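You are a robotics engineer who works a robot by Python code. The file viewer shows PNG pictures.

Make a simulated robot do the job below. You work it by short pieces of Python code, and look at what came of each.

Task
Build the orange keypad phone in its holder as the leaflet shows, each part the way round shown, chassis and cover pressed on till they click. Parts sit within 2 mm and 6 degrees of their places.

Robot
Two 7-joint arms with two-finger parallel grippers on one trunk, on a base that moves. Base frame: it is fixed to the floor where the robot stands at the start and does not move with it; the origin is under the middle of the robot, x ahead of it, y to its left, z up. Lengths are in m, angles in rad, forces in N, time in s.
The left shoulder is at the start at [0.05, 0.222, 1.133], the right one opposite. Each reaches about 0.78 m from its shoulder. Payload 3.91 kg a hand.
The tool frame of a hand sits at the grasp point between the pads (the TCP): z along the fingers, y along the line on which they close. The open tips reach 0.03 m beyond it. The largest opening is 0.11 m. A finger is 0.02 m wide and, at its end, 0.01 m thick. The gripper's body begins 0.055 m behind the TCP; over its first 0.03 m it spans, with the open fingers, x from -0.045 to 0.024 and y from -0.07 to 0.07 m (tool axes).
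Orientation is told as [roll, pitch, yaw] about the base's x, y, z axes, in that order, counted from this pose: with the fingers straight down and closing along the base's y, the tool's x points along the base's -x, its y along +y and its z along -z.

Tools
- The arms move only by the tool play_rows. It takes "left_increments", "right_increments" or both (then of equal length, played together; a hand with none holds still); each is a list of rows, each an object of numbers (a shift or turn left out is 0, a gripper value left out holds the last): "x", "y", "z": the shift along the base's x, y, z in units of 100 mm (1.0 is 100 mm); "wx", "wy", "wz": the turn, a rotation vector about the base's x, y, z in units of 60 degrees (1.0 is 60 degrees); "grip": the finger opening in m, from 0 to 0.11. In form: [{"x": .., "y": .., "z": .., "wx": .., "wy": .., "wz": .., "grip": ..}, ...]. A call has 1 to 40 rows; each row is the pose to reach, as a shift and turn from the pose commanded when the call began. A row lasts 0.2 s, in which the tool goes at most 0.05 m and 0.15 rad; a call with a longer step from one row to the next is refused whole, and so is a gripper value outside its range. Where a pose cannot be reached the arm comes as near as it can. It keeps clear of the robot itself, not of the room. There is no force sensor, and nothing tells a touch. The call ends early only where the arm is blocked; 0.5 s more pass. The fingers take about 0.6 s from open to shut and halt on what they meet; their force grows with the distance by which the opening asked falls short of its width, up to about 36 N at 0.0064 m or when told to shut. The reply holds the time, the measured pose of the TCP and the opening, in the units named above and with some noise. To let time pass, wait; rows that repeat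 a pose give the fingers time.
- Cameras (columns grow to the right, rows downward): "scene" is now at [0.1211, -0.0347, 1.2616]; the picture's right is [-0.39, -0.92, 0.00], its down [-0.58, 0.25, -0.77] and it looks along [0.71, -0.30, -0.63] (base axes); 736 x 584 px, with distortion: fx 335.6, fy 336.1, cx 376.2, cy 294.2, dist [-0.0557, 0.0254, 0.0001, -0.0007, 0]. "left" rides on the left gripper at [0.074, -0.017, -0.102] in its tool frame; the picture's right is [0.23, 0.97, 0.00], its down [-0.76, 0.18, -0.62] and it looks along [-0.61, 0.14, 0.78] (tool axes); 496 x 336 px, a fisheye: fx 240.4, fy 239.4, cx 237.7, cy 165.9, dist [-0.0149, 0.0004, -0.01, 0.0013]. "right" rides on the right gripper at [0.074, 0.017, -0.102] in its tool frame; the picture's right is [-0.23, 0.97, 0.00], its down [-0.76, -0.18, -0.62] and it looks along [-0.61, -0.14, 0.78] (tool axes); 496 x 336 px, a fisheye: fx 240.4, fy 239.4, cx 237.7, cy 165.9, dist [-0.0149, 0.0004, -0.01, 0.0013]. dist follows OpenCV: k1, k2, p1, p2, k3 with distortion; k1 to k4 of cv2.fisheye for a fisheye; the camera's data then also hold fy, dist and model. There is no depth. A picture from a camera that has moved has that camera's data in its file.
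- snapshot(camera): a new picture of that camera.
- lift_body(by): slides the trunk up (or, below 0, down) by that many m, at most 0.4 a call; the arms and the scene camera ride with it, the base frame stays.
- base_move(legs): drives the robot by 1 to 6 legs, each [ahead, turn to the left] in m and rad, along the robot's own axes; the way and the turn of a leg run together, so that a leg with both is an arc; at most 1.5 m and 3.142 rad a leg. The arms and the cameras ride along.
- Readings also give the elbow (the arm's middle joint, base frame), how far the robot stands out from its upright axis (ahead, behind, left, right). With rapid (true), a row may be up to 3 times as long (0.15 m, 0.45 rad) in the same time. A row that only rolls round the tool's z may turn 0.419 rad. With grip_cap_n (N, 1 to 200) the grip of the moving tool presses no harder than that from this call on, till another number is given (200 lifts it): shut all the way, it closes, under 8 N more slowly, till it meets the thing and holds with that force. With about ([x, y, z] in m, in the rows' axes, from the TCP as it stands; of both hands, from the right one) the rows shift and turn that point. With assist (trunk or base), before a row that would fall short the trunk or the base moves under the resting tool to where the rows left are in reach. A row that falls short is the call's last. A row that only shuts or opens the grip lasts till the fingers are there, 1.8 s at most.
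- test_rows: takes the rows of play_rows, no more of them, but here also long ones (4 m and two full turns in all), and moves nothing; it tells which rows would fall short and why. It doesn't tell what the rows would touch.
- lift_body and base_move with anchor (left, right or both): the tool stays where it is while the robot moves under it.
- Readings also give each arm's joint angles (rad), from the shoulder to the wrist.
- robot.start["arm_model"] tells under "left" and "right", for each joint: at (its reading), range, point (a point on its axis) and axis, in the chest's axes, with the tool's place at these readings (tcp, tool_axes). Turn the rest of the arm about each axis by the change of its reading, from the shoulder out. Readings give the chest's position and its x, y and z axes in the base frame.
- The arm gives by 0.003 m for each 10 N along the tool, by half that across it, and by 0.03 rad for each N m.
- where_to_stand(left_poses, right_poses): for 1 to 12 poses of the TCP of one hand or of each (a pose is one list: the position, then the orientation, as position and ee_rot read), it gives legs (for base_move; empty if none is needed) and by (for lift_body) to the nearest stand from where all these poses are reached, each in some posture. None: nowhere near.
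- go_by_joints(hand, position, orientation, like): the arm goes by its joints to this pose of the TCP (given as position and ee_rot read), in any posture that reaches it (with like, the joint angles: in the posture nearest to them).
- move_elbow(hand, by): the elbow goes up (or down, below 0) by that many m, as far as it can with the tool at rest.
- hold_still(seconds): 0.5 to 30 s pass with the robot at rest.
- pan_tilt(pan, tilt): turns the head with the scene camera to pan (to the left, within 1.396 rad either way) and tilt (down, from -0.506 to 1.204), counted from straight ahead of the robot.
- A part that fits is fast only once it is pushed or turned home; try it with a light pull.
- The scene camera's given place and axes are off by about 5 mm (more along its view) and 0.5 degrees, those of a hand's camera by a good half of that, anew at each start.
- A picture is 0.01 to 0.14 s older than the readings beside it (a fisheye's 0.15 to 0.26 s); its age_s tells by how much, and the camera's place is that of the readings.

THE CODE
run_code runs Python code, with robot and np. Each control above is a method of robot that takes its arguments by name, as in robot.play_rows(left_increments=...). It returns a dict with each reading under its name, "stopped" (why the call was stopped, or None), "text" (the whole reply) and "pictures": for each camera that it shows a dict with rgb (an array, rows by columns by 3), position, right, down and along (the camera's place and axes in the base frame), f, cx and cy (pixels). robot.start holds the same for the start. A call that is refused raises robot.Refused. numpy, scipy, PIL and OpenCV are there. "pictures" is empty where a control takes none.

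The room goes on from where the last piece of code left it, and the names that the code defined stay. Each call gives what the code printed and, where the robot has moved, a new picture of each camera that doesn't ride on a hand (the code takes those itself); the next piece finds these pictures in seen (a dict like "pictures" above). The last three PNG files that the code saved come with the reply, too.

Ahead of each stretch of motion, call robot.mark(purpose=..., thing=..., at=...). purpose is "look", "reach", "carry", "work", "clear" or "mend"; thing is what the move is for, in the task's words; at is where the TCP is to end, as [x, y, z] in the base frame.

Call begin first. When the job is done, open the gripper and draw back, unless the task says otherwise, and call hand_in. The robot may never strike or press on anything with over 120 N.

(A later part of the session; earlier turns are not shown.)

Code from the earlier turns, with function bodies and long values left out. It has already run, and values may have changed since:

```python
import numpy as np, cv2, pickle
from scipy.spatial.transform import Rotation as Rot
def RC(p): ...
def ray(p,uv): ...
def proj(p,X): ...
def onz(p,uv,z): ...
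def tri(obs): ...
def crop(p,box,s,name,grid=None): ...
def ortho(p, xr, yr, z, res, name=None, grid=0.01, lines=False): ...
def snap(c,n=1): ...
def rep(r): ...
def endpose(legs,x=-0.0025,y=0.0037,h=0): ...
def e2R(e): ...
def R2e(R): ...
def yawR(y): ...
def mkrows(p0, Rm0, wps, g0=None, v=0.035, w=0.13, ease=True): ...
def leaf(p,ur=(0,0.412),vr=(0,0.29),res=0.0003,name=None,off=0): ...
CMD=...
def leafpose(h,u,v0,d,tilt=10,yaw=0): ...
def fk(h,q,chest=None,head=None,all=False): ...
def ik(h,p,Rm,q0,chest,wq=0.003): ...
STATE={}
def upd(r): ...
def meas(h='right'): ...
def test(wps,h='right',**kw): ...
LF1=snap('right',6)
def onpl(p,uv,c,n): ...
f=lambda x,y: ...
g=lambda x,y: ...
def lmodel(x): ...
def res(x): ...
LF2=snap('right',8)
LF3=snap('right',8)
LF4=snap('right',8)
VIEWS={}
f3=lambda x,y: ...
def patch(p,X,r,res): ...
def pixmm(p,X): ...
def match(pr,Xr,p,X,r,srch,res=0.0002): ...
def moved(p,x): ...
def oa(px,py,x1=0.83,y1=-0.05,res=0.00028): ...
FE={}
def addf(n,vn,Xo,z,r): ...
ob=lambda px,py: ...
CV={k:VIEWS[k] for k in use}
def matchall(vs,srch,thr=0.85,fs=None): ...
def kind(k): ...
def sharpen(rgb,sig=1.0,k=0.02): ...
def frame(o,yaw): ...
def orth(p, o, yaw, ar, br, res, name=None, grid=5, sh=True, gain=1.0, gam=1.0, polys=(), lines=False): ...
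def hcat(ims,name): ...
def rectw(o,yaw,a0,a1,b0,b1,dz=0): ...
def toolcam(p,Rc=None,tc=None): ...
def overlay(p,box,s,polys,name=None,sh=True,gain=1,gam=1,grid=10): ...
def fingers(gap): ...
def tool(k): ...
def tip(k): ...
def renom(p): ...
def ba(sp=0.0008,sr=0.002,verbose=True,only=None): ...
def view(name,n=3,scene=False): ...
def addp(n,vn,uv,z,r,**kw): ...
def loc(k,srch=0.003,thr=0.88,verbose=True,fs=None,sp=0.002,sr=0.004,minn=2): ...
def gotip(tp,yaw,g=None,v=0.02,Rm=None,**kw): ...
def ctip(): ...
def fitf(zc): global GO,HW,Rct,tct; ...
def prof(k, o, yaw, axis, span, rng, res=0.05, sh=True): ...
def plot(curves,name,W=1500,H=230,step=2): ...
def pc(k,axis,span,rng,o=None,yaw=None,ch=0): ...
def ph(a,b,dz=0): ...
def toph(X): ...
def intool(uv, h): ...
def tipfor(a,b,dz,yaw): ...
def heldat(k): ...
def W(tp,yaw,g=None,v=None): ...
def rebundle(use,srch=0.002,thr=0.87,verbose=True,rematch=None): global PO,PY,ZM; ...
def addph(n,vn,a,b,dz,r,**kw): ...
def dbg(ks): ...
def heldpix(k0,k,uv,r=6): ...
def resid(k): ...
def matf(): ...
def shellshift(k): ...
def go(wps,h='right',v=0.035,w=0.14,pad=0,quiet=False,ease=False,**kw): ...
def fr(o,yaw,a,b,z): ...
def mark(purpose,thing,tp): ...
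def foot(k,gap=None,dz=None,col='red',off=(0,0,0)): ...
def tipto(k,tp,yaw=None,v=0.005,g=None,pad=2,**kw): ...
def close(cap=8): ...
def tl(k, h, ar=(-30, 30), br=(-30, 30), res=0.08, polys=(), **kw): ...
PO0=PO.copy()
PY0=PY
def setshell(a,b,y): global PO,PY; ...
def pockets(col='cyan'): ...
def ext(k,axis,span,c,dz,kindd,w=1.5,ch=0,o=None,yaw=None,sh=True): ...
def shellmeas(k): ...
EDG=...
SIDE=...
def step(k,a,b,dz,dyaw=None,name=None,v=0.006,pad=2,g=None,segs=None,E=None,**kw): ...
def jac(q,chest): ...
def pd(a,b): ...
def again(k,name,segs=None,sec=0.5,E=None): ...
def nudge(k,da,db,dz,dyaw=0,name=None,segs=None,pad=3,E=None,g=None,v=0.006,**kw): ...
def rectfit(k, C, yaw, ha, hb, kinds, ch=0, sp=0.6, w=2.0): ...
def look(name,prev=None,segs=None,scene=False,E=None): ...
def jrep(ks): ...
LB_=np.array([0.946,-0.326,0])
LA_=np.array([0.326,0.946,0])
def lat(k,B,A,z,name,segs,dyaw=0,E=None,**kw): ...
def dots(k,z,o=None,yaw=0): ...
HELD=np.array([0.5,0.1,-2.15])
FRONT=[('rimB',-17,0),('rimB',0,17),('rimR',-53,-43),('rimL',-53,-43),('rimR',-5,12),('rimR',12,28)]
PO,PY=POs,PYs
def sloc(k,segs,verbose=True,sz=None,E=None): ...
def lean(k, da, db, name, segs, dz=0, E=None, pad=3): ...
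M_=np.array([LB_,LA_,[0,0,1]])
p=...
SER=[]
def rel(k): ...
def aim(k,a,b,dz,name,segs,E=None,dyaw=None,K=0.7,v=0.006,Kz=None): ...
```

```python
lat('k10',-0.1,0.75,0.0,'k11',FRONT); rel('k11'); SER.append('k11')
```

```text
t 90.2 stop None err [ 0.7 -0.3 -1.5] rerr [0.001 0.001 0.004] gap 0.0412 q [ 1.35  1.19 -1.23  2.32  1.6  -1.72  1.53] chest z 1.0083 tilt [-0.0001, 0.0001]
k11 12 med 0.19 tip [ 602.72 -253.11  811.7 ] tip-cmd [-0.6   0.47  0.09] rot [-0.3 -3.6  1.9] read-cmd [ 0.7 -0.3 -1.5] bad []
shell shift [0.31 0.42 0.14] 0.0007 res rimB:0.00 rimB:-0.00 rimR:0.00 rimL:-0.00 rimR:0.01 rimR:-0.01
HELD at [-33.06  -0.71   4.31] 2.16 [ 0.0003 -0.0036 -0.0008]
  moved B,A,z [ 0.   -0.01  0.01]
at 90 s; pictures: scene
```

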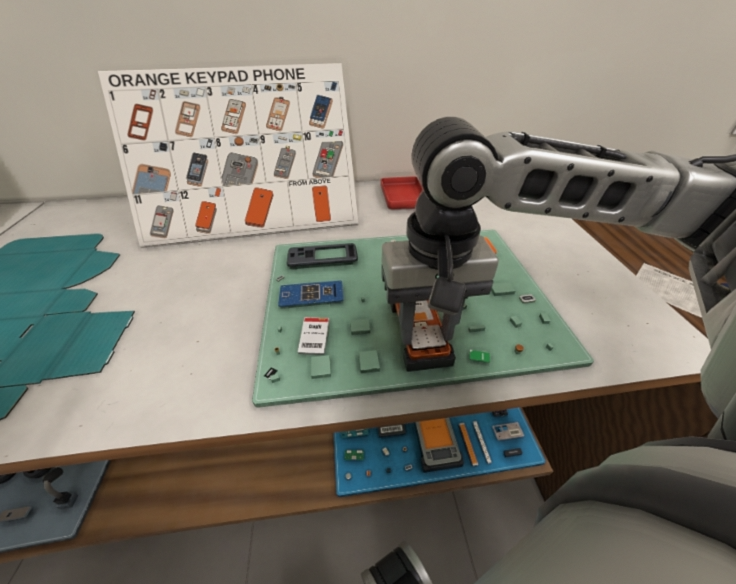

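```python
lat('k11',0.0,0.35,0.0,'k12',FRONT); rel('k12'); SER.append('k12')
```

```text
t 91.1 stop None err [-0.2  1.3 -0.1] rerr [ 0.001 -0.     0.004] gap 0.0412 q [ 1.35  1.19 -1.23  2.31  1.6  -1.72  1.53] chest z 1.0083 tilt [-0.0002, 0.0]
k12 12 med 0.18 tip [ 602.9  -252.23  811.74] tip-cmd [-0.54  1.01  0.14] rot [-0.2 -3.4  1.9] read-cmd [-0.2  1.3 -0.1] bad []
shell shift [0.35 0.44 0.17] 0.0013 res rimB:0.00 rimB:-0.00 rimR:-0.01 rimL:0.01 rimR:-0.00 rimR:0.00
HELD at [-33.08   0.18   4.33] 2.18 [ 0.0004 -0.0034 -0.0014]
  moved B,A,z [-0.11  0.88  0.05]
at 91 s; pictures: scene
```

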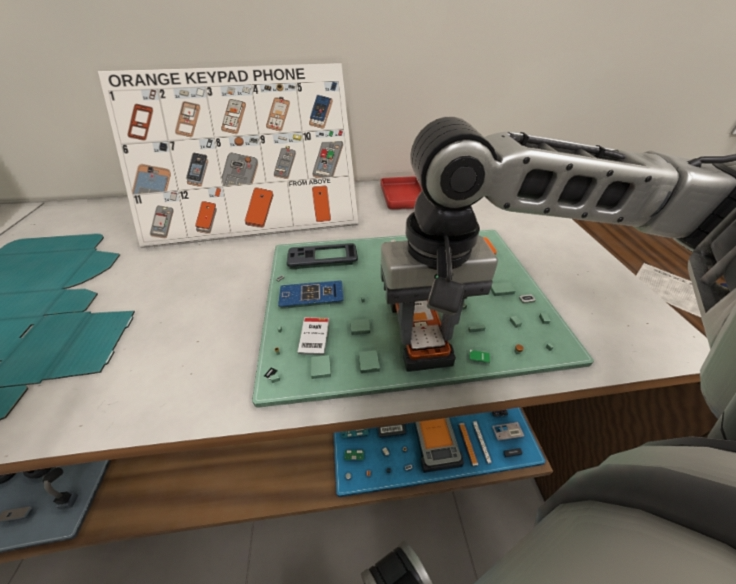

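```python
mark('clear','keypad',ctip())
nudge('k12',0,0,0,0,'k13',FRONT,g=0.0448,pad=2)
hcat([orth(CV[k],PO,PY,(-64,2),(-28,28),0.07,gain=1.3,polys=pockets()) for k in('k12','k13')],'b.png')
dots.off=(0,0)
for z in(0,-1): print(z,dots('k13',PO[2]*1000+z,ph(-33.1,0),PY))
```

```text
t 91.9 stop None err [-0.2  1.4 -0.1] rerr [ 0.001 -0.     0.004] gap 0.0448 q [ 1.35  1.19 -1.23  2.31  1.6  -1.72  1.53] chest z 1.0083 tilt [-0.0002, 0.0001]
k13 12 med 0.19 tip [ 602.96 -252.18  811.75] tip-cmd [-0.48  1.07  0.14] rot [-0.2 -4.   1.8] read-cmd [-0.2  1.4 -0.1] bad []
shell shift [0.34 0.42 0.24] 0.0018 res rimB:-0.01 rimB:0.01 rimR:-0.03 rimL:0.03 rimR:-0.02 rimR:0.02
HELD at [-33.02   0.28   4.25] 2.11 [ 0.0005 -0.0039 -0.0019]
0 [-1.1721  0.4601  0.9875  0.0025]
-1 [-0.6742  0.353   0.9964  0.0019]
at 92 s; pictures: scene, b.png
```

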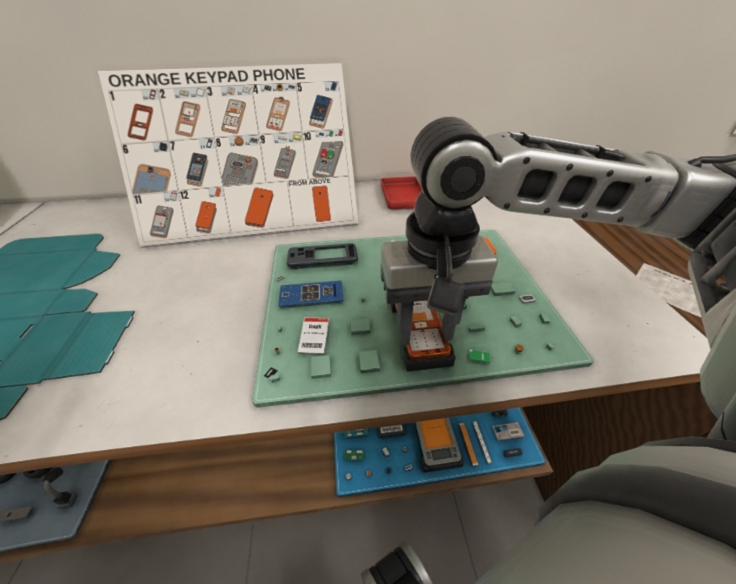

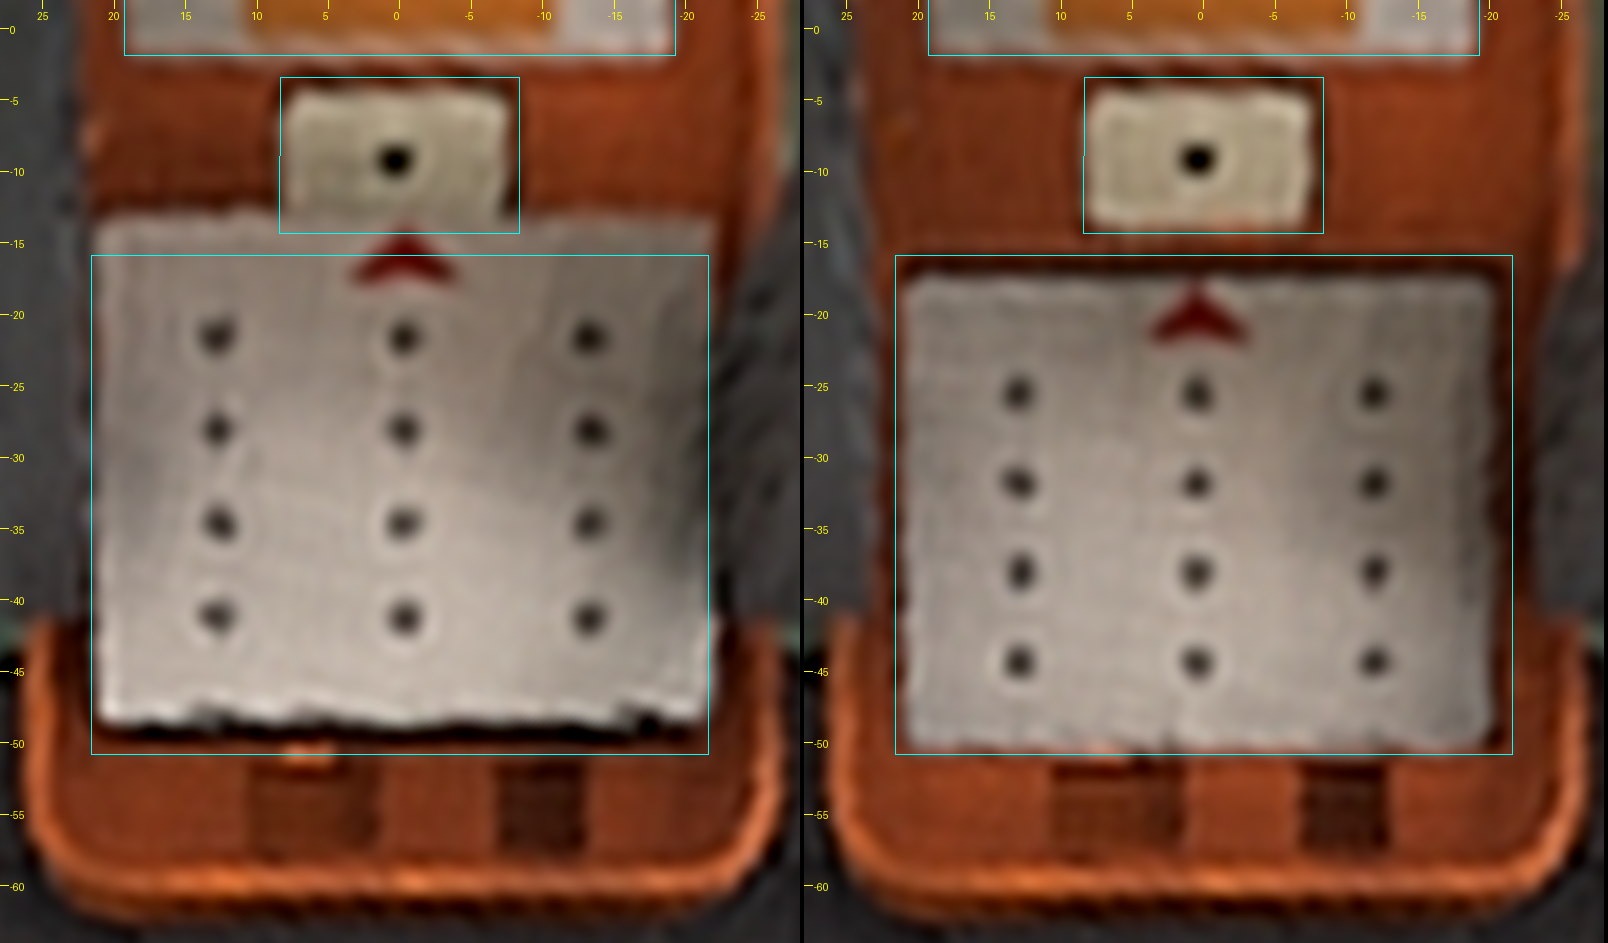

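```python
for n in('ear','usb','mic'): print(n,(FE[n]['X']*1000).round(1),FE[n]['n'])
hcat([orth(CV[k],FE['ear']['X'],0,(-10,10),(-10,10),0.055,grid=2,gain=1.3) for k in('d1','v1','v2','l4')],'a.png')
hcat([orth(CV[k],FE['usb']['X'],0,(-10,10),(-10,10),0.055,grid=2) for k in('v1','v2','d1','v1_s')],'b.png')
hcat([orth(CV[k],FE['mic']['X'],0,(-12,12),(-12,12),0.065,grid=2,gain=1.3) for k in('v3','n5','k13','l1_s')],'c.png')
```

```text
ear [ 786.6 -267.9  790.2] 8
usb [805.6 -86.2 790.5] 4
mic [650.6 -69.7 798.3] 2
at 92 s; pictures: a.png, b.png, c.png
```

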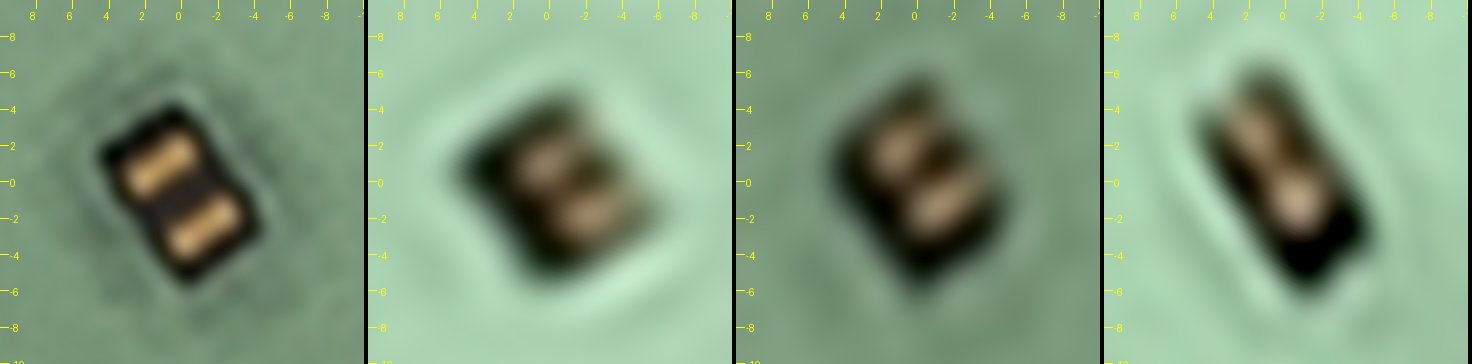

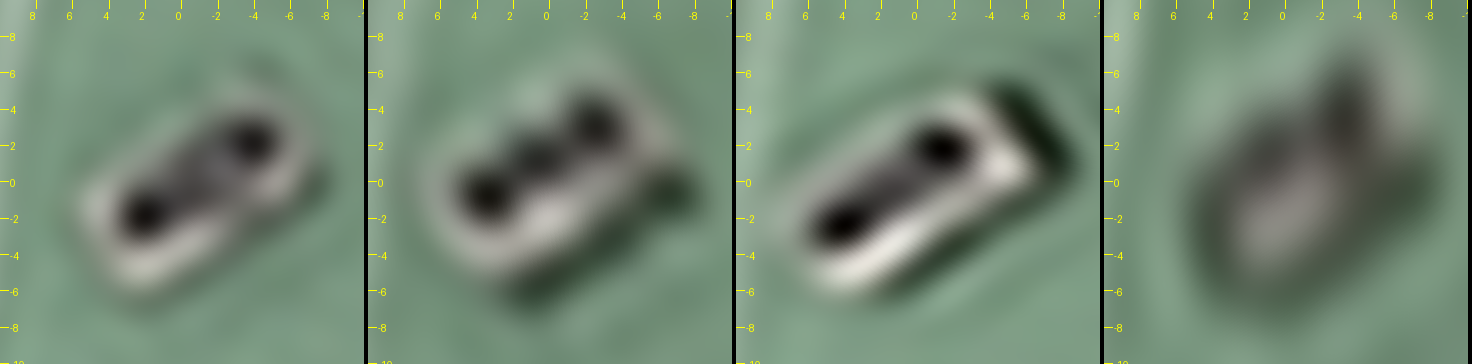

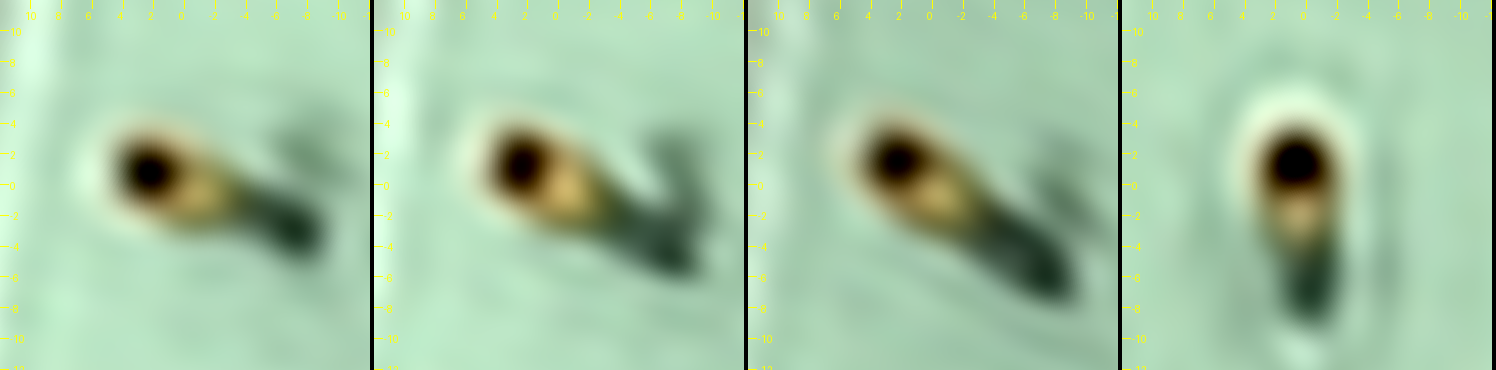

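```python
import inspect
print(CMD, ctip())
print(list(CV.keys()))
print(SIDE,FRONT); print(EDG)
leaf(LF3,(0.24,0.345),(0.18,0.28),0.0001,name='lf4.png')
```

```text
{'left': [array([0.47, 0.24, 1.  ]), array([[-0.82533561, -0.56464247,  0.        ],
       [-0.56464247,  0.82533561,  0.        ],
       [ 0.        ,  0.        , -1.        ]]), 0.11], 'right': [array([ 0.60343904, -0.25324111,  0.84160426]), array([[-0.98424925,  0.17678633,  0.        ],
       [ 0.17678633,  0.98424925,  0.        ],
       [ 0.        ,  0.        , -1.        ]]), 0.0448]} [ 603.43903739 -253.241114    811.60425808]
['v1', 'v2', 'v3', 'R2', 'S2', 'S3', 'v1_s', 'v3_s', 'v2_s', 'n1', 'n1_s', 'n1b', 'n2', 'n3', 'n4', 'n5', 'n5_s', 'n6', 'n7', 'n8', 'n9', 'n10', 'n11', 'n12', 'l1', 'l1_s', 'l2', 'l3', 'l3_t', 'l4', 'l4_s', 'l4_t', 'l5', 'l6', 'l7', 'l8', 'l9', 'l10', 'l11', 'l12', 'd1', 'd1_s', 'd2', 'd2_t', 'd3', 'd3_t', 'd4', 'd5', 'd6', 'd7', 'd8', 'd9', 'd10', 'd11', 'd12', 'k1', 'k2', 'k3', 'k3_t', 'k4', 'k4_t', 'k5', 'k6', 'k7', 'k8', 'k9', 'k10', 'k11', 'k12', 'k13']
[('rimR', -50, -35), ('rimR', -35, -15), ('rimR', -15, 10), ('rimR', 10, 30), ('rimR', 30, 48), ('rimL', -52, -32), ('rimT', -17, -3), ('rimB', -17, 0), ('rimB', 0, 17), ('kL', -46, -30), ('kB', -15, 15)] [('rimB', -17, 0), ('rimB', 0, 17), ('rimR', -53, -43), ('rimL', -53, -43), ('rimR', -5, 12), ('rimR', 12, 28)]
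{'rimR': ('b', -25.2, 1.85, 'max'), 'rimL': ('b', 25.1, 1.85, 'max'), 'rimT': ('a', 57.85, 1.85, 'max'), 'rimB': ('a', -60.25, 1.85, 'max'), 'dL': ('b', 19.15, -1.9, 'min'), 'dR': ('b', -19.15, -1.9, 'min'), 'kL': ('b', 21.15, -1.9, 'min'), 'kR': ('b', -21.15, -1.9, 'min'), 'kB': ('a', -50.2, -1.9, 'min'), 'kT': ('a', -15.95, -1.9, 'min'), 'dT': ('a', 44.8, -1.9, 'min')}
at 92 s; pictures: lf4.png
```

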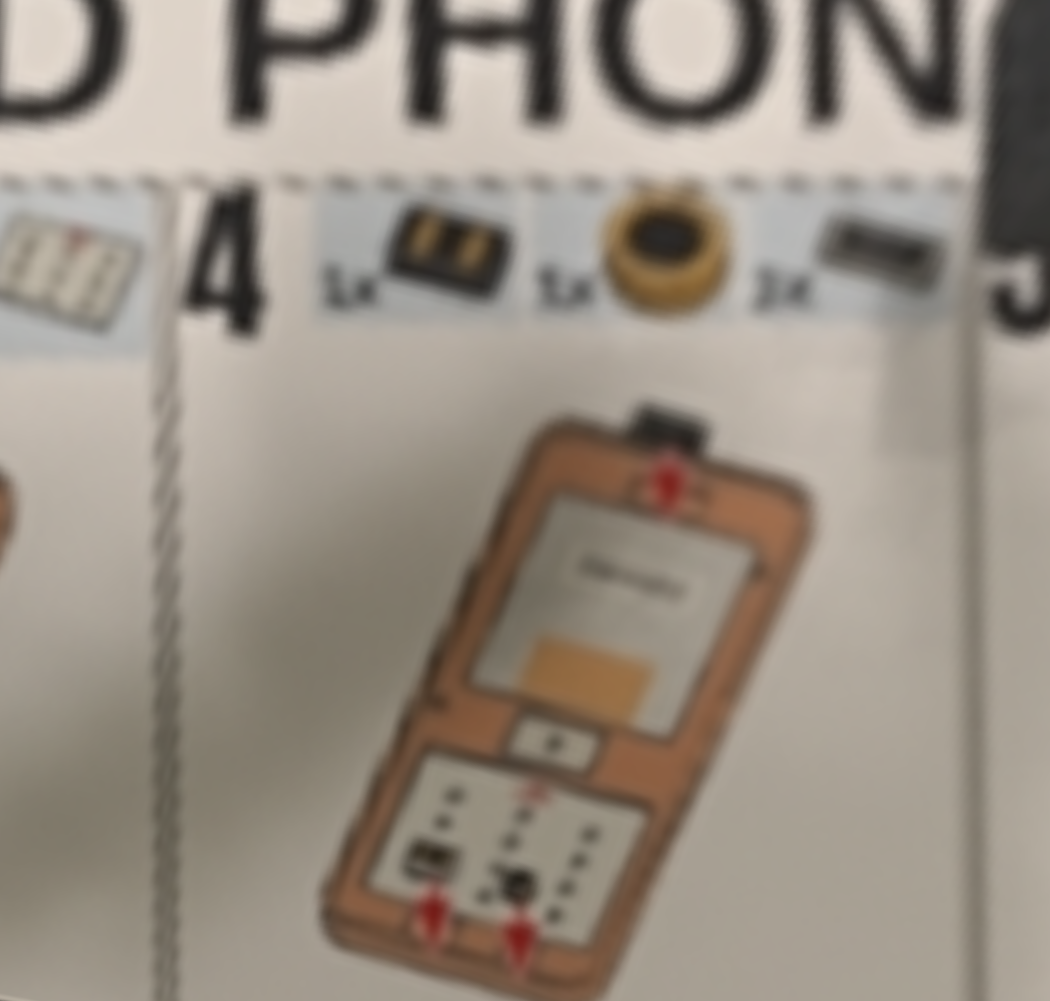

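```python
for i,L in enumerate([LF1,LF2,LF3,LF4]):
    leaf(L,res=0.0005,name=f'lfa{i}.png')
from PIL import Image
ims=[Image.open(f'lfa{i}.png') for i in range(4)]
w,h=ims[0].size
M=Image.new('RGB',(2*w,2*h))
for i,im in enumerate(ims): M.paste(im,((i%2)*w,(i//2)*h))
M.save('lfall.png')
print(w,h)
import os
print(os.getcwd())
```

```text
824 580
/workdir/runs/start0
at 92 s; pictures: lfa2.png, lfa3.png, lfall.png
```

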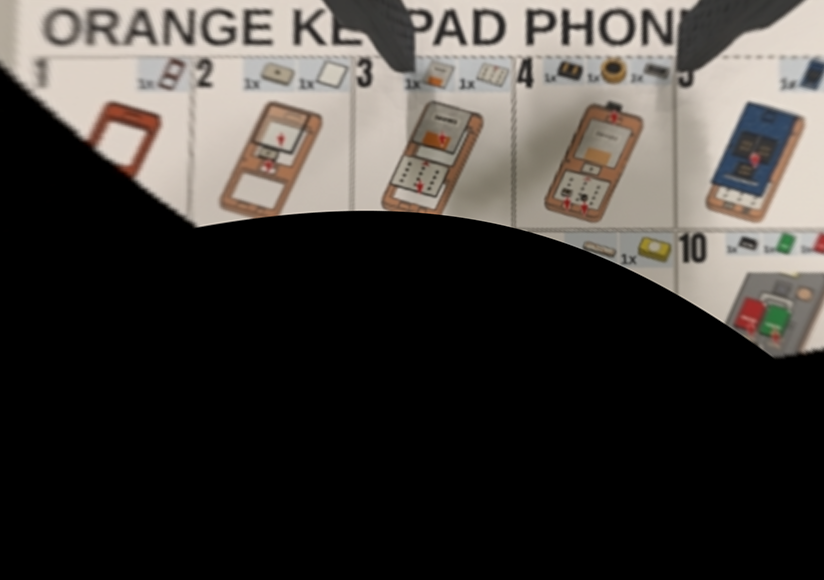

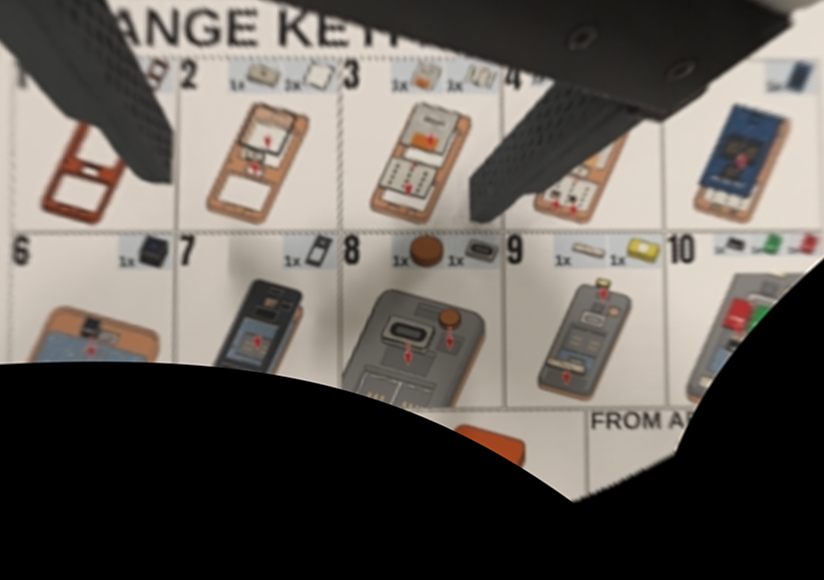

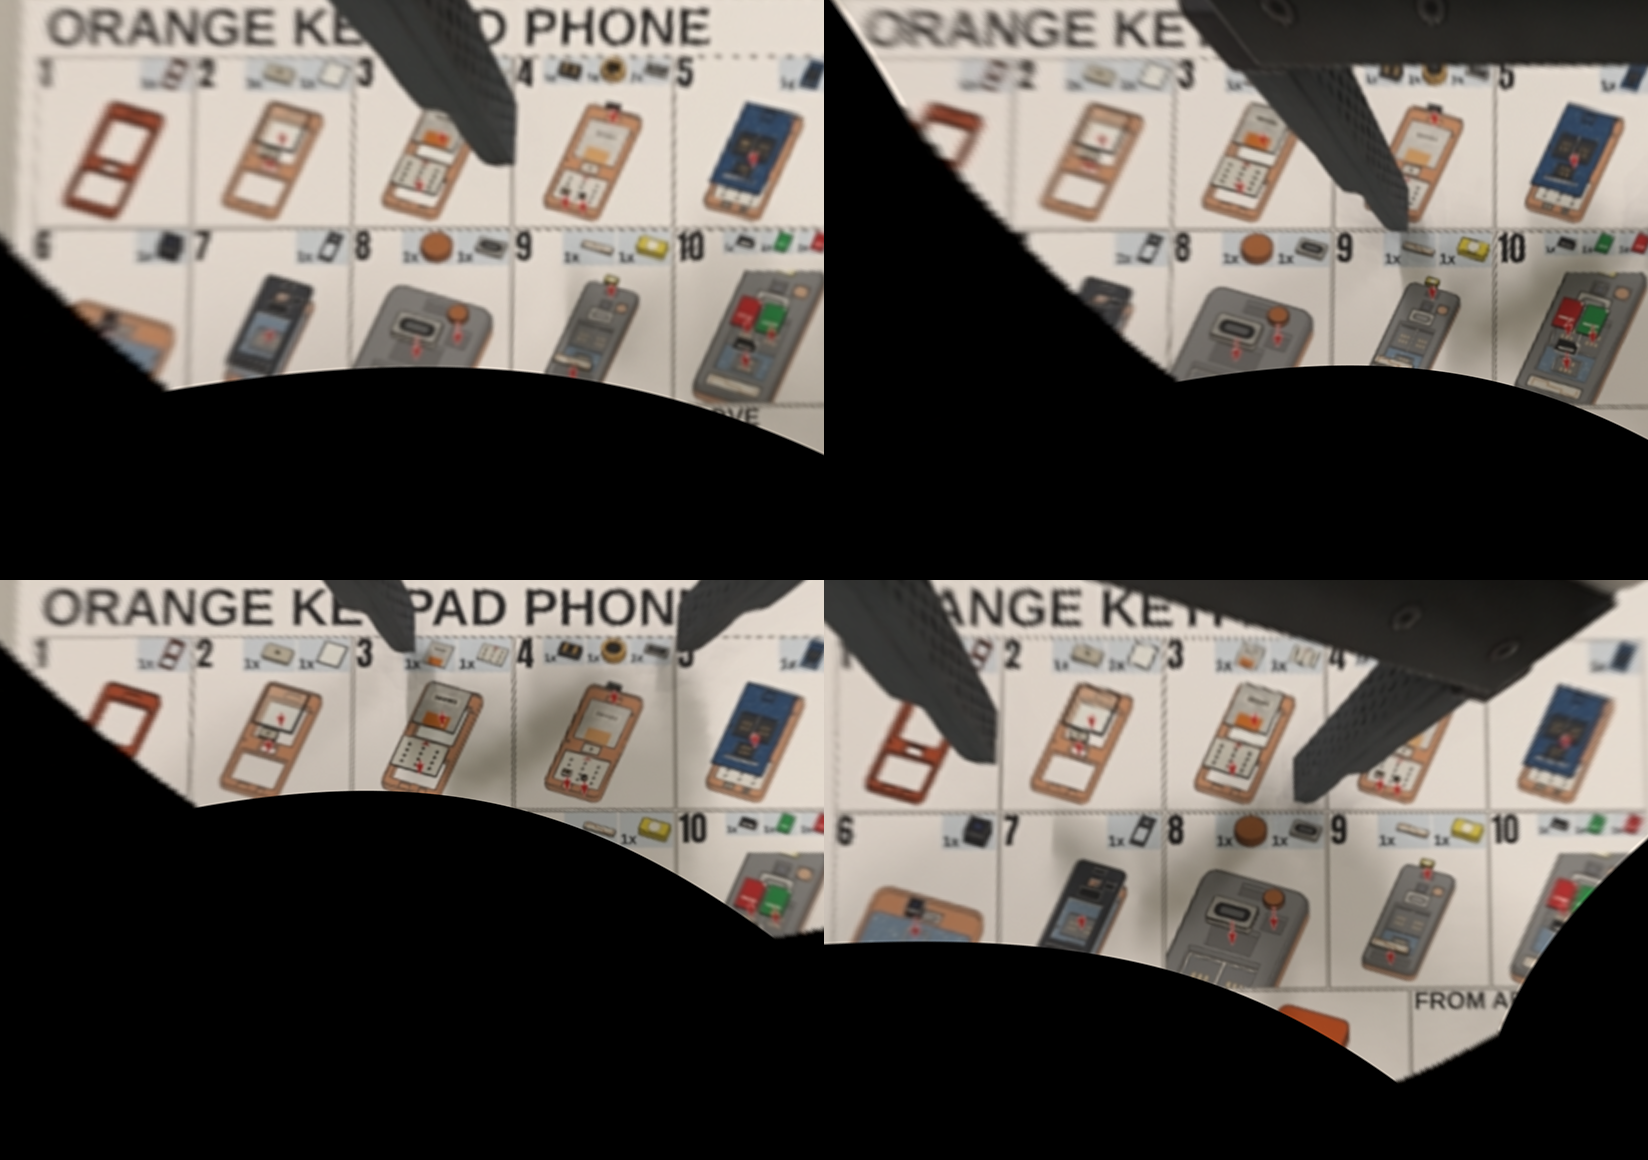

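```python
def best(X,n=4,mx=0.9):
    o=[]
    for k,c in CV.items():
        if k.endswith('_t'): continue
        uv=proj(c,np.array(X)/1000)[0]; H,Wd=c['rgb'].shape[:2]
        if 15<uv[0]<Wd-15 and 15<uv[1]<H-15 and (np.array(X)/1000-c['position'])@c['along']>0:
            o.append((round(np.linalg.norm(np.array(X)/1000-c['position'])/c['f']*1000,2),k,uv.round()))
    o.sort(key=lambda t:t[0]); return o[:n]
for X in [(805.5,-86.5,791),(786,-268,791),(651.5,-68.5,799)]:
    print(best(X,12))
orth(CV['v1'],[0.76,-0.12,0.792],0,(-130,110),(-110,110),0.25,name='o1.png')
p=CV['k13']; Image.fromarray(p['rgb']).resize((1240,840),Image.BICUBIC).save('k13.png')
```

```text
[(np.float64(0.91), 'd2', array([ 44., 133.])), (np.float64(0.93), 'd1', array([ 49., 126.])), (np.float64(1.03), 'v1', array([284.,  78.])), (np.float64(1.16), 'v2', array([405., 127.])), (np.float64(1.34), 'n8', array([423., 196.])), (np.float64(1.34), 'n9', array([424., 196.])), (np.float64(1.34), 'n11', array([423., 197.])), (np.float64(1.34), 'n12', array([423., 196.])), (np.float64(1.35), 'n6', array([423., 197.])), (np.float64(1.35), 'n7', array([423., 197.])), (np.float64(1.35), 'n10', array([424., 197.])), (np.float64(1.37), 'n5', array([417., 192.]))]
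[(np.float64(0.56), 'd2', array([263.,  29.])), (np.float64(0.59), 'd1', array([264.,  25.])), (np.float64(0.93), 'n2', array([135., 208.])), (np.float64(0.93), 'n3', array([135., 209.])), (np.float64(0.94), 'n4', array([136., 209.])), (np.float64(0.94), 'l7', array([101., 159.])), (np.float64(0.94), 'l9', array([100., 158.])), (np.float64(0.94), 'l10', array([100., 158.])), (np.float64(0.95), 'l5', array([103., 159.])), (np.float64(0.95), 'l6', array([103., 159.])), (np.float64(0.95), 'l8', array([100., 159.])), (np.float64(0.95), 'l11', array([100., 159.]))]
[(np.float64(0.97), 'n11', array([455.,  79.])), (np.float64(0.97), 'n12', array([455.,  79.])), (np.float64(0.98), 'n6', array([455.,  81.])), (np.float64(0.98), 'n7', array([455.,  80.])), (np.float64(0.98), 'n8', array([455.,  79.])), (np.float64(0.98), 'n9', array([455.,  79.])), (np.float64(0.98), 'n10', array([455.,  80.])), (np.float64(1.01), 'n5', array([446.,  77.])), (np.float64(1.01), 'k6', array([449., 103.])), (np.float64(1.01), 'k7', array([449., 103.])), (np.float64(1.01), 'k8', array([448., 104.])), (np.float64(1.01), 'k9', array([448., 103.]))]
Traceback (most recent call last):
  File "code107", line 12, in <module>
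    p=CV['k13']; Image.fromarray(p['rgb']).resize((1240,840),Image.BICUBIC).save('k13.png')
                 ~~~~~~~~~~~~~~~^^^^^^^^^^
TypeError: Cannot handle this data type: (1, 1, 3), <f4
at 92 s; pictures: o1.png
```

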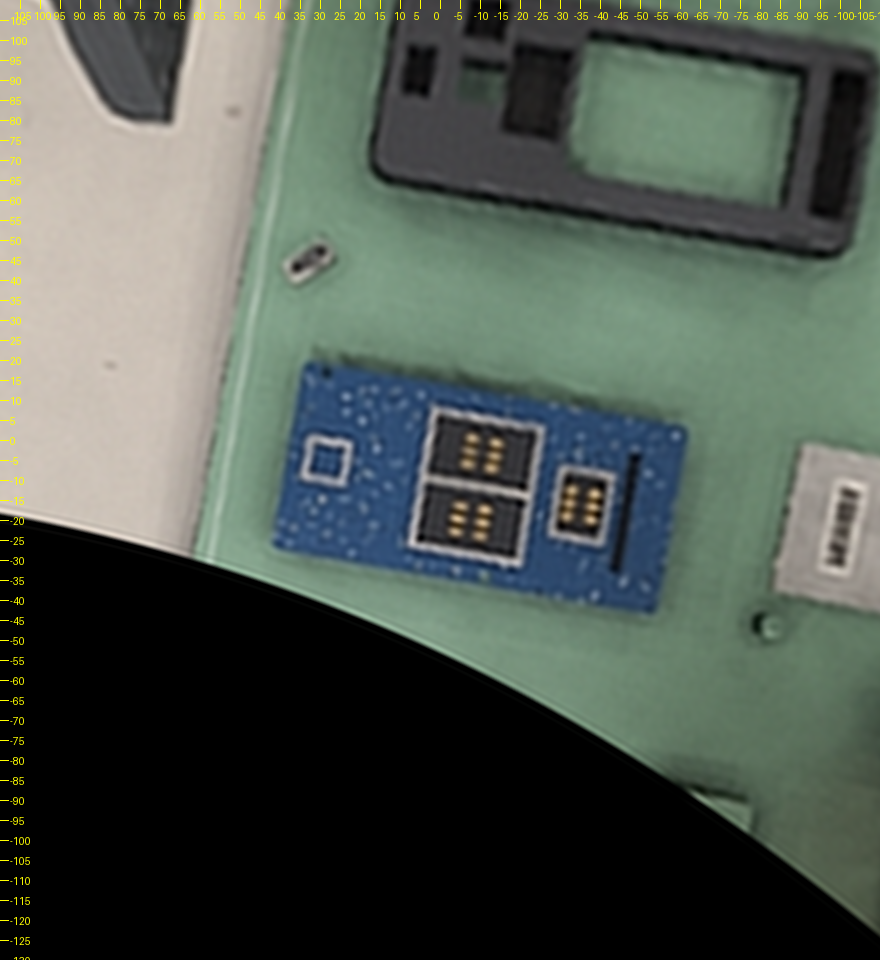

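```python
def show(k,name,s=2.5,gain=1.0,box=None):
    a=np.clip(CV[k]['rgb']*gain,0,255).astype(np.uint8); im=Image.fromarray(a)
    if box: im=im.crop(box)
    im=im.resize((int(im.width*s),int(im.height*s)),Image.BICUBIC); im.save(name); return im
show('k13','k13.png')
print(best(ph(50.8,0,0),8)); print(best(ph(-54,0,0),8))
ims=[orth(CV[k],PO+[0,0,-.0005],PY,(38,64),(-28,28),0.07) for k in ['d6','k6']]
hcat(ims,'top.png')
ims=[orth(CV[k],PO+[0,0,-.0005],PY,(-66,-42),(-28,28),0.07) for k in ['d6','k13']]
hcat(ims,'bot.png')
```

```text
[(np.float64(0.65), 'l7', array([192., 128.])), (np.float64(0.65), 'l9', array([191., 127.])), (np.float64(0.65), 'l10', array([191., 127.])), (np.float64(0.66), 'l5', array([194., 127.])), (np.float64(0.66), 'l6', array([194., 128.])), (np.float64(0.66), 'l8', array([191., 127.])), (np.float64(0.66), 'l11', array([192., 127.])), (np.float64(0.66), 'l12', array([192., 127.]))]
[(np.float64(0.57), 'n10', array([220.,  58.])), (np.float64(0.57), 'n11', array([219.,  57.])), (np.float64(0.57), 'n12', array([219.,  57.])), (np.float64(0.58), 'n6', array([222.,  59.])), (np.float64(0.58), 'n7', array([221.,  58.])), (np.float64(0.58), 'n8', array([220.,  56.])), (np.float64(0.58), 'n9', array([220.,  56.])), (np.float64(0.61), 'k5', array([231.,  94.]))]
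at 92 s; pictures: k13.png, top.png, bot.png
```

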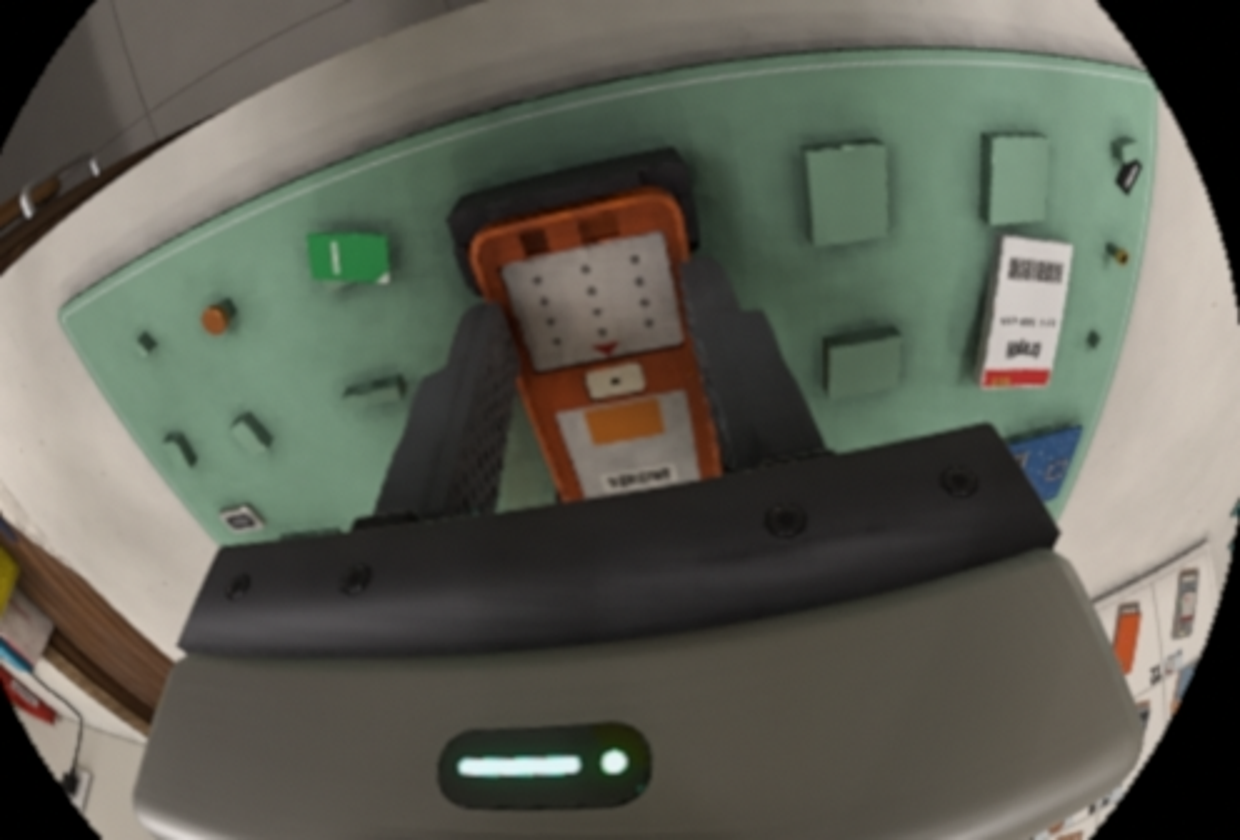

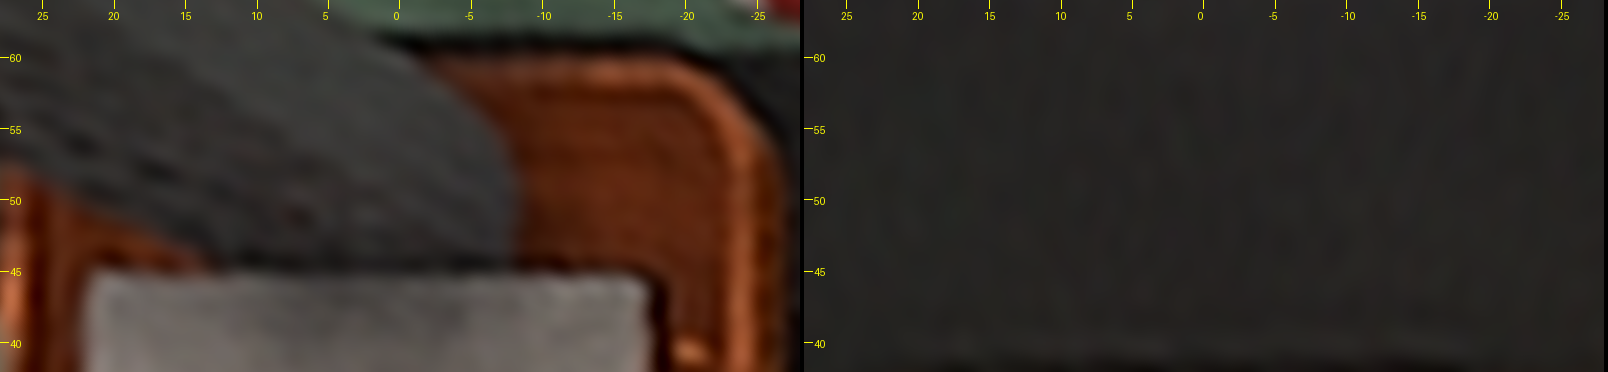

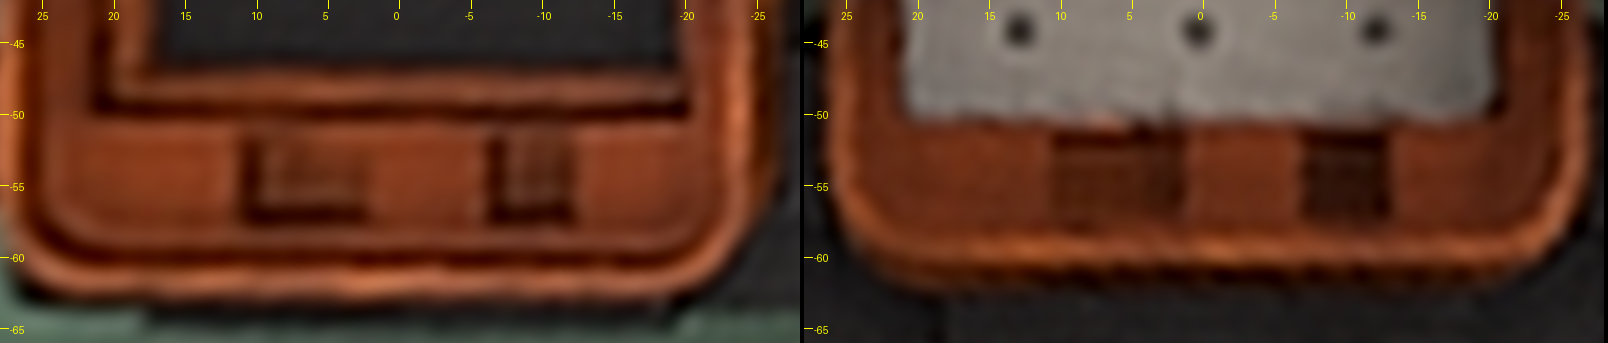

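```python
print([ (k,np.round(toph(tip(k)*1000),1)) for k in ['n5','n6','n12','l4','l5','l7','l12','d4','d5','d12','k5','k6']])
ims=[orth(CV[k],PO0+[0,0,-.0005],PY0,(38,64),(-28,28),0.07,gain=1.5) for k in ['v2','v3','l5','n6']]
M=Image.new('RGB',(1600,760))
for i,im in enumerate(ims): M.paste(im,((i%2)*800,(i//2)*380))
M.save('top.png')
print(FE['usb']['X'],FE['ear']['X'],FE['mic']['X'])
print({n:(F.get('n',0),F.get('gone',False),(F['X']*1000).round(1).tolist()) for n,F in FE.items()})
```

```text
[('n5', array([-9. , -0.2, 11.7])), ('n6', array([-10. ,  -1.1,   0.5])), ('n12', array([-8. ,  0. , -0.4])), ('l4', array([21.8,  6.4,  8.6])), ('l5', array([22.4,  4.3,  2.3])), ('l7', array([21.8,  4.9,  0.1])), ('l12', array([21.2,  5. ,  1. ])), ('d4', array([21.8,  1.5,  2. ])), ('d5', array([20.7,  0.6,  2.2])), ('d12', array([21.8,  0.7,  1.4])), ('k5', array([-32.6,  -0.7,   2.1])), ('k6', array([-32.4,   0.4,   2.2]))]
[ 0.80558603 -0.08620008  0.79053957] [ 0.78662013 -0.26789363  0.79018362] [ 0.65064073 -0.06973411  0.79828339]
{'b_cam': (3, False, [753.6, -91.9, 798.8]), 'b_sim1': (3, False, [755.4, -129.9, 797.8]), 'b_sim2': (3, False, [738.9, -127.0, 797.7]), 'b_sd': (2, False, [742.9, -152.9, 797.8]), 'd_lab': (8, True, [738.4, -221.0, 791.3]), 'd_tab': (9, True, [733.3, -244.4, 791.1]), 'ear': (8, False, [786.6, -267.9, 790.2]), 'usb': (4, False, [805.6, -86.2, 790.5]), 'rsim': (5, False, [713.9, -299.6, 789.5]), 'navi': (4, True, [669.3, -308.9, 792.6]), 'k_tri': (12, True, [722.4, -400.8, 791.2]), 'k_c': (8, True, [713.4, -412.1, 791.3]), 'spk': (11, False, [641.1, -441.2, 793.1]), 'l4': (5, True, [617.3, -363.7, 789.3]), 'cov_h': (10, False, [789.3, -366.3, 802.3]), 'b_c1': (2, False, [734.1, -79.9, 797.0]), 'b_c2': (2, False, [718.1, -172.4, 796.4]), 'bat_bar':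 (9, False, [645.5, -112.9, 797.2]), 'bat_v': (9, False, [661.8, -119.3, 802.0]), 'sd': (5, False, [624.8, -57.7, 790.4]), 'p_navi': (2, True, [625.7, -256.7, 806.9]), 'p_w1': (3, True, [677.3, -248.8, 805.2]), 'p_w3': (3, True, [634.1, -274.7, 805.8]), 'c_led': (7, False, [845.5, -114.5, 803.9]), 'c_vib': (8, False, [857.7, -130.2, 804.0]), 'c_ant': (8, False, [841.3, -214.6, 803.3]), 'cov_t': (9, False, [775.9, -438.2, 803.0]), 'cov_g': (4, False, [786.4, -378.8, 802.7]), 'led': (7, False, [832.4, -423.2, 792.9]), 'cam': (5, True, [721.0, -330.7, 790.4]), 'ant': (7, False, [832.8, -298.6, 792.8]), 'gsim2': (3, False, [562.0, -314.9, 795.3]), 'gsimc2': (3, False, [573.5, -303.8, 793.5]), 'k_d1': (4, True, [729.0, -412.8, 791.3]), 'k_d2': (4, True, [709.4, -397.1, 791.3]), 'k_d3': (4, True, [715.3, -409.9, 791.2]), 'p_usb': (1, True, [582.0, -242.9, 807.2]), 'p_mic': (2, True, [578.5, -258.0, 811.1]), 'p_k3': (2, True, [583.1, -268.0, 807.8]), 'p_k4': (2, True, [589.7, -231.1, 807.7]), 'p_k1': (2, True, [619.1, -236.3, 805.9]), 'p_k2': (3, True, [612.5, -273.5, 805.9]), 'p_c1': (2, True, [573.5, -270.9, 810.9]), 'p_c2': (1, True, [581.5, -225.6, 811.2]), 'gsim': (12, False, [562.5, -315.3, 796.4]), 'gsimc': (2, False, [574.7, -305.3, 796.4]), 'vib': (2, False, [558.7, -367.7, 796.2]), 'mic': (2, False, [650.6, -69.7, 798.3]), 'l1': (6, True, [660.8, -366.4, 789.4]), 'l2': (2, True, [659.4, -401.2, 789.5]), 'bat_t': (9, False, [670.2, -123.3, 803.8]), 'bat_r': (8, False, [680.0, -132.4, 805.2]), 'ped4': (2, False, [659.9, -182.4, 795.7]), 'ped5': (2, False, [601.2, -177.5, 795.9]), 'ped6': (2, False, [611.3, -118.7, 795.5]), 'l3b': (2, True, [615.1, -398.9, 790.0]), 'k_d4': (1, True, [717.4, -427.7, 791.0]), 'k_d5': (1, True, [697.8, -412.3, 791.0])}
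at 92 s; pictures: top.png
```

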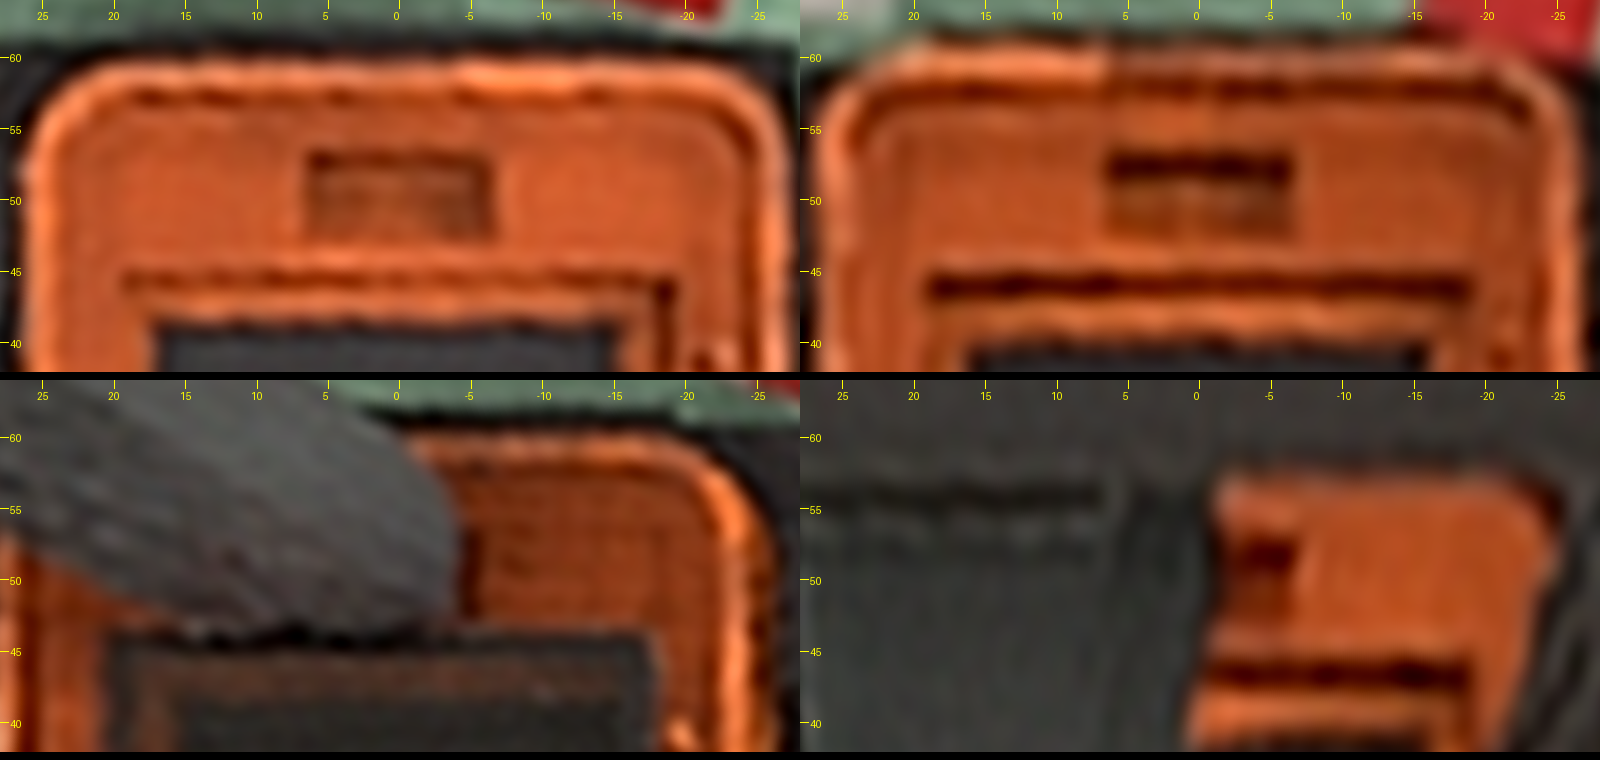

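```python
yw=0.57; T=fr([805.6,-86.3],yw,-5.5,0,800)
c=ctip()
wps=[W(c+[0,0,14],CMD['right'][1],0.0448,0.02),W([680,-190,840],0.1,0.03),W([T[0]-6,T[1]-5,822],yw,0.02),W(T,yw,0.02,0.02)]
print(test(wps))
mark('reach','earpiece',[T[0],T[1],789.5])
r=go(wps,pad=2)
look('e1')
show('e1','e1.png')
orth(CV['e1'],[.8056,-.0863,.791],yw,(-30,30),(-35,35),0.08,name='e1o.png',polys=foot('e1',dz=791))
```

```text
every row is in reach
t 94.7 stop None err [-0.1  0.1  0.6] rerr [0.    0.001 0.004] gap 0.0209 q [ 1.48  0.4  -1.37  1.19  1.43 -1.7   0.44] chest z 1.008 tilt [0.0, 0.0]
e1 6 med 0.08 tip [799.11 -90.5  801.42] tip-cmd [-1.86 -1.23  1.42] rot [-1.1 -1.2  2.3] read-cmd [-0.1  0.1  0.6] bad []
at 95 s; pictures: scene, e1.png, e1o.png
```

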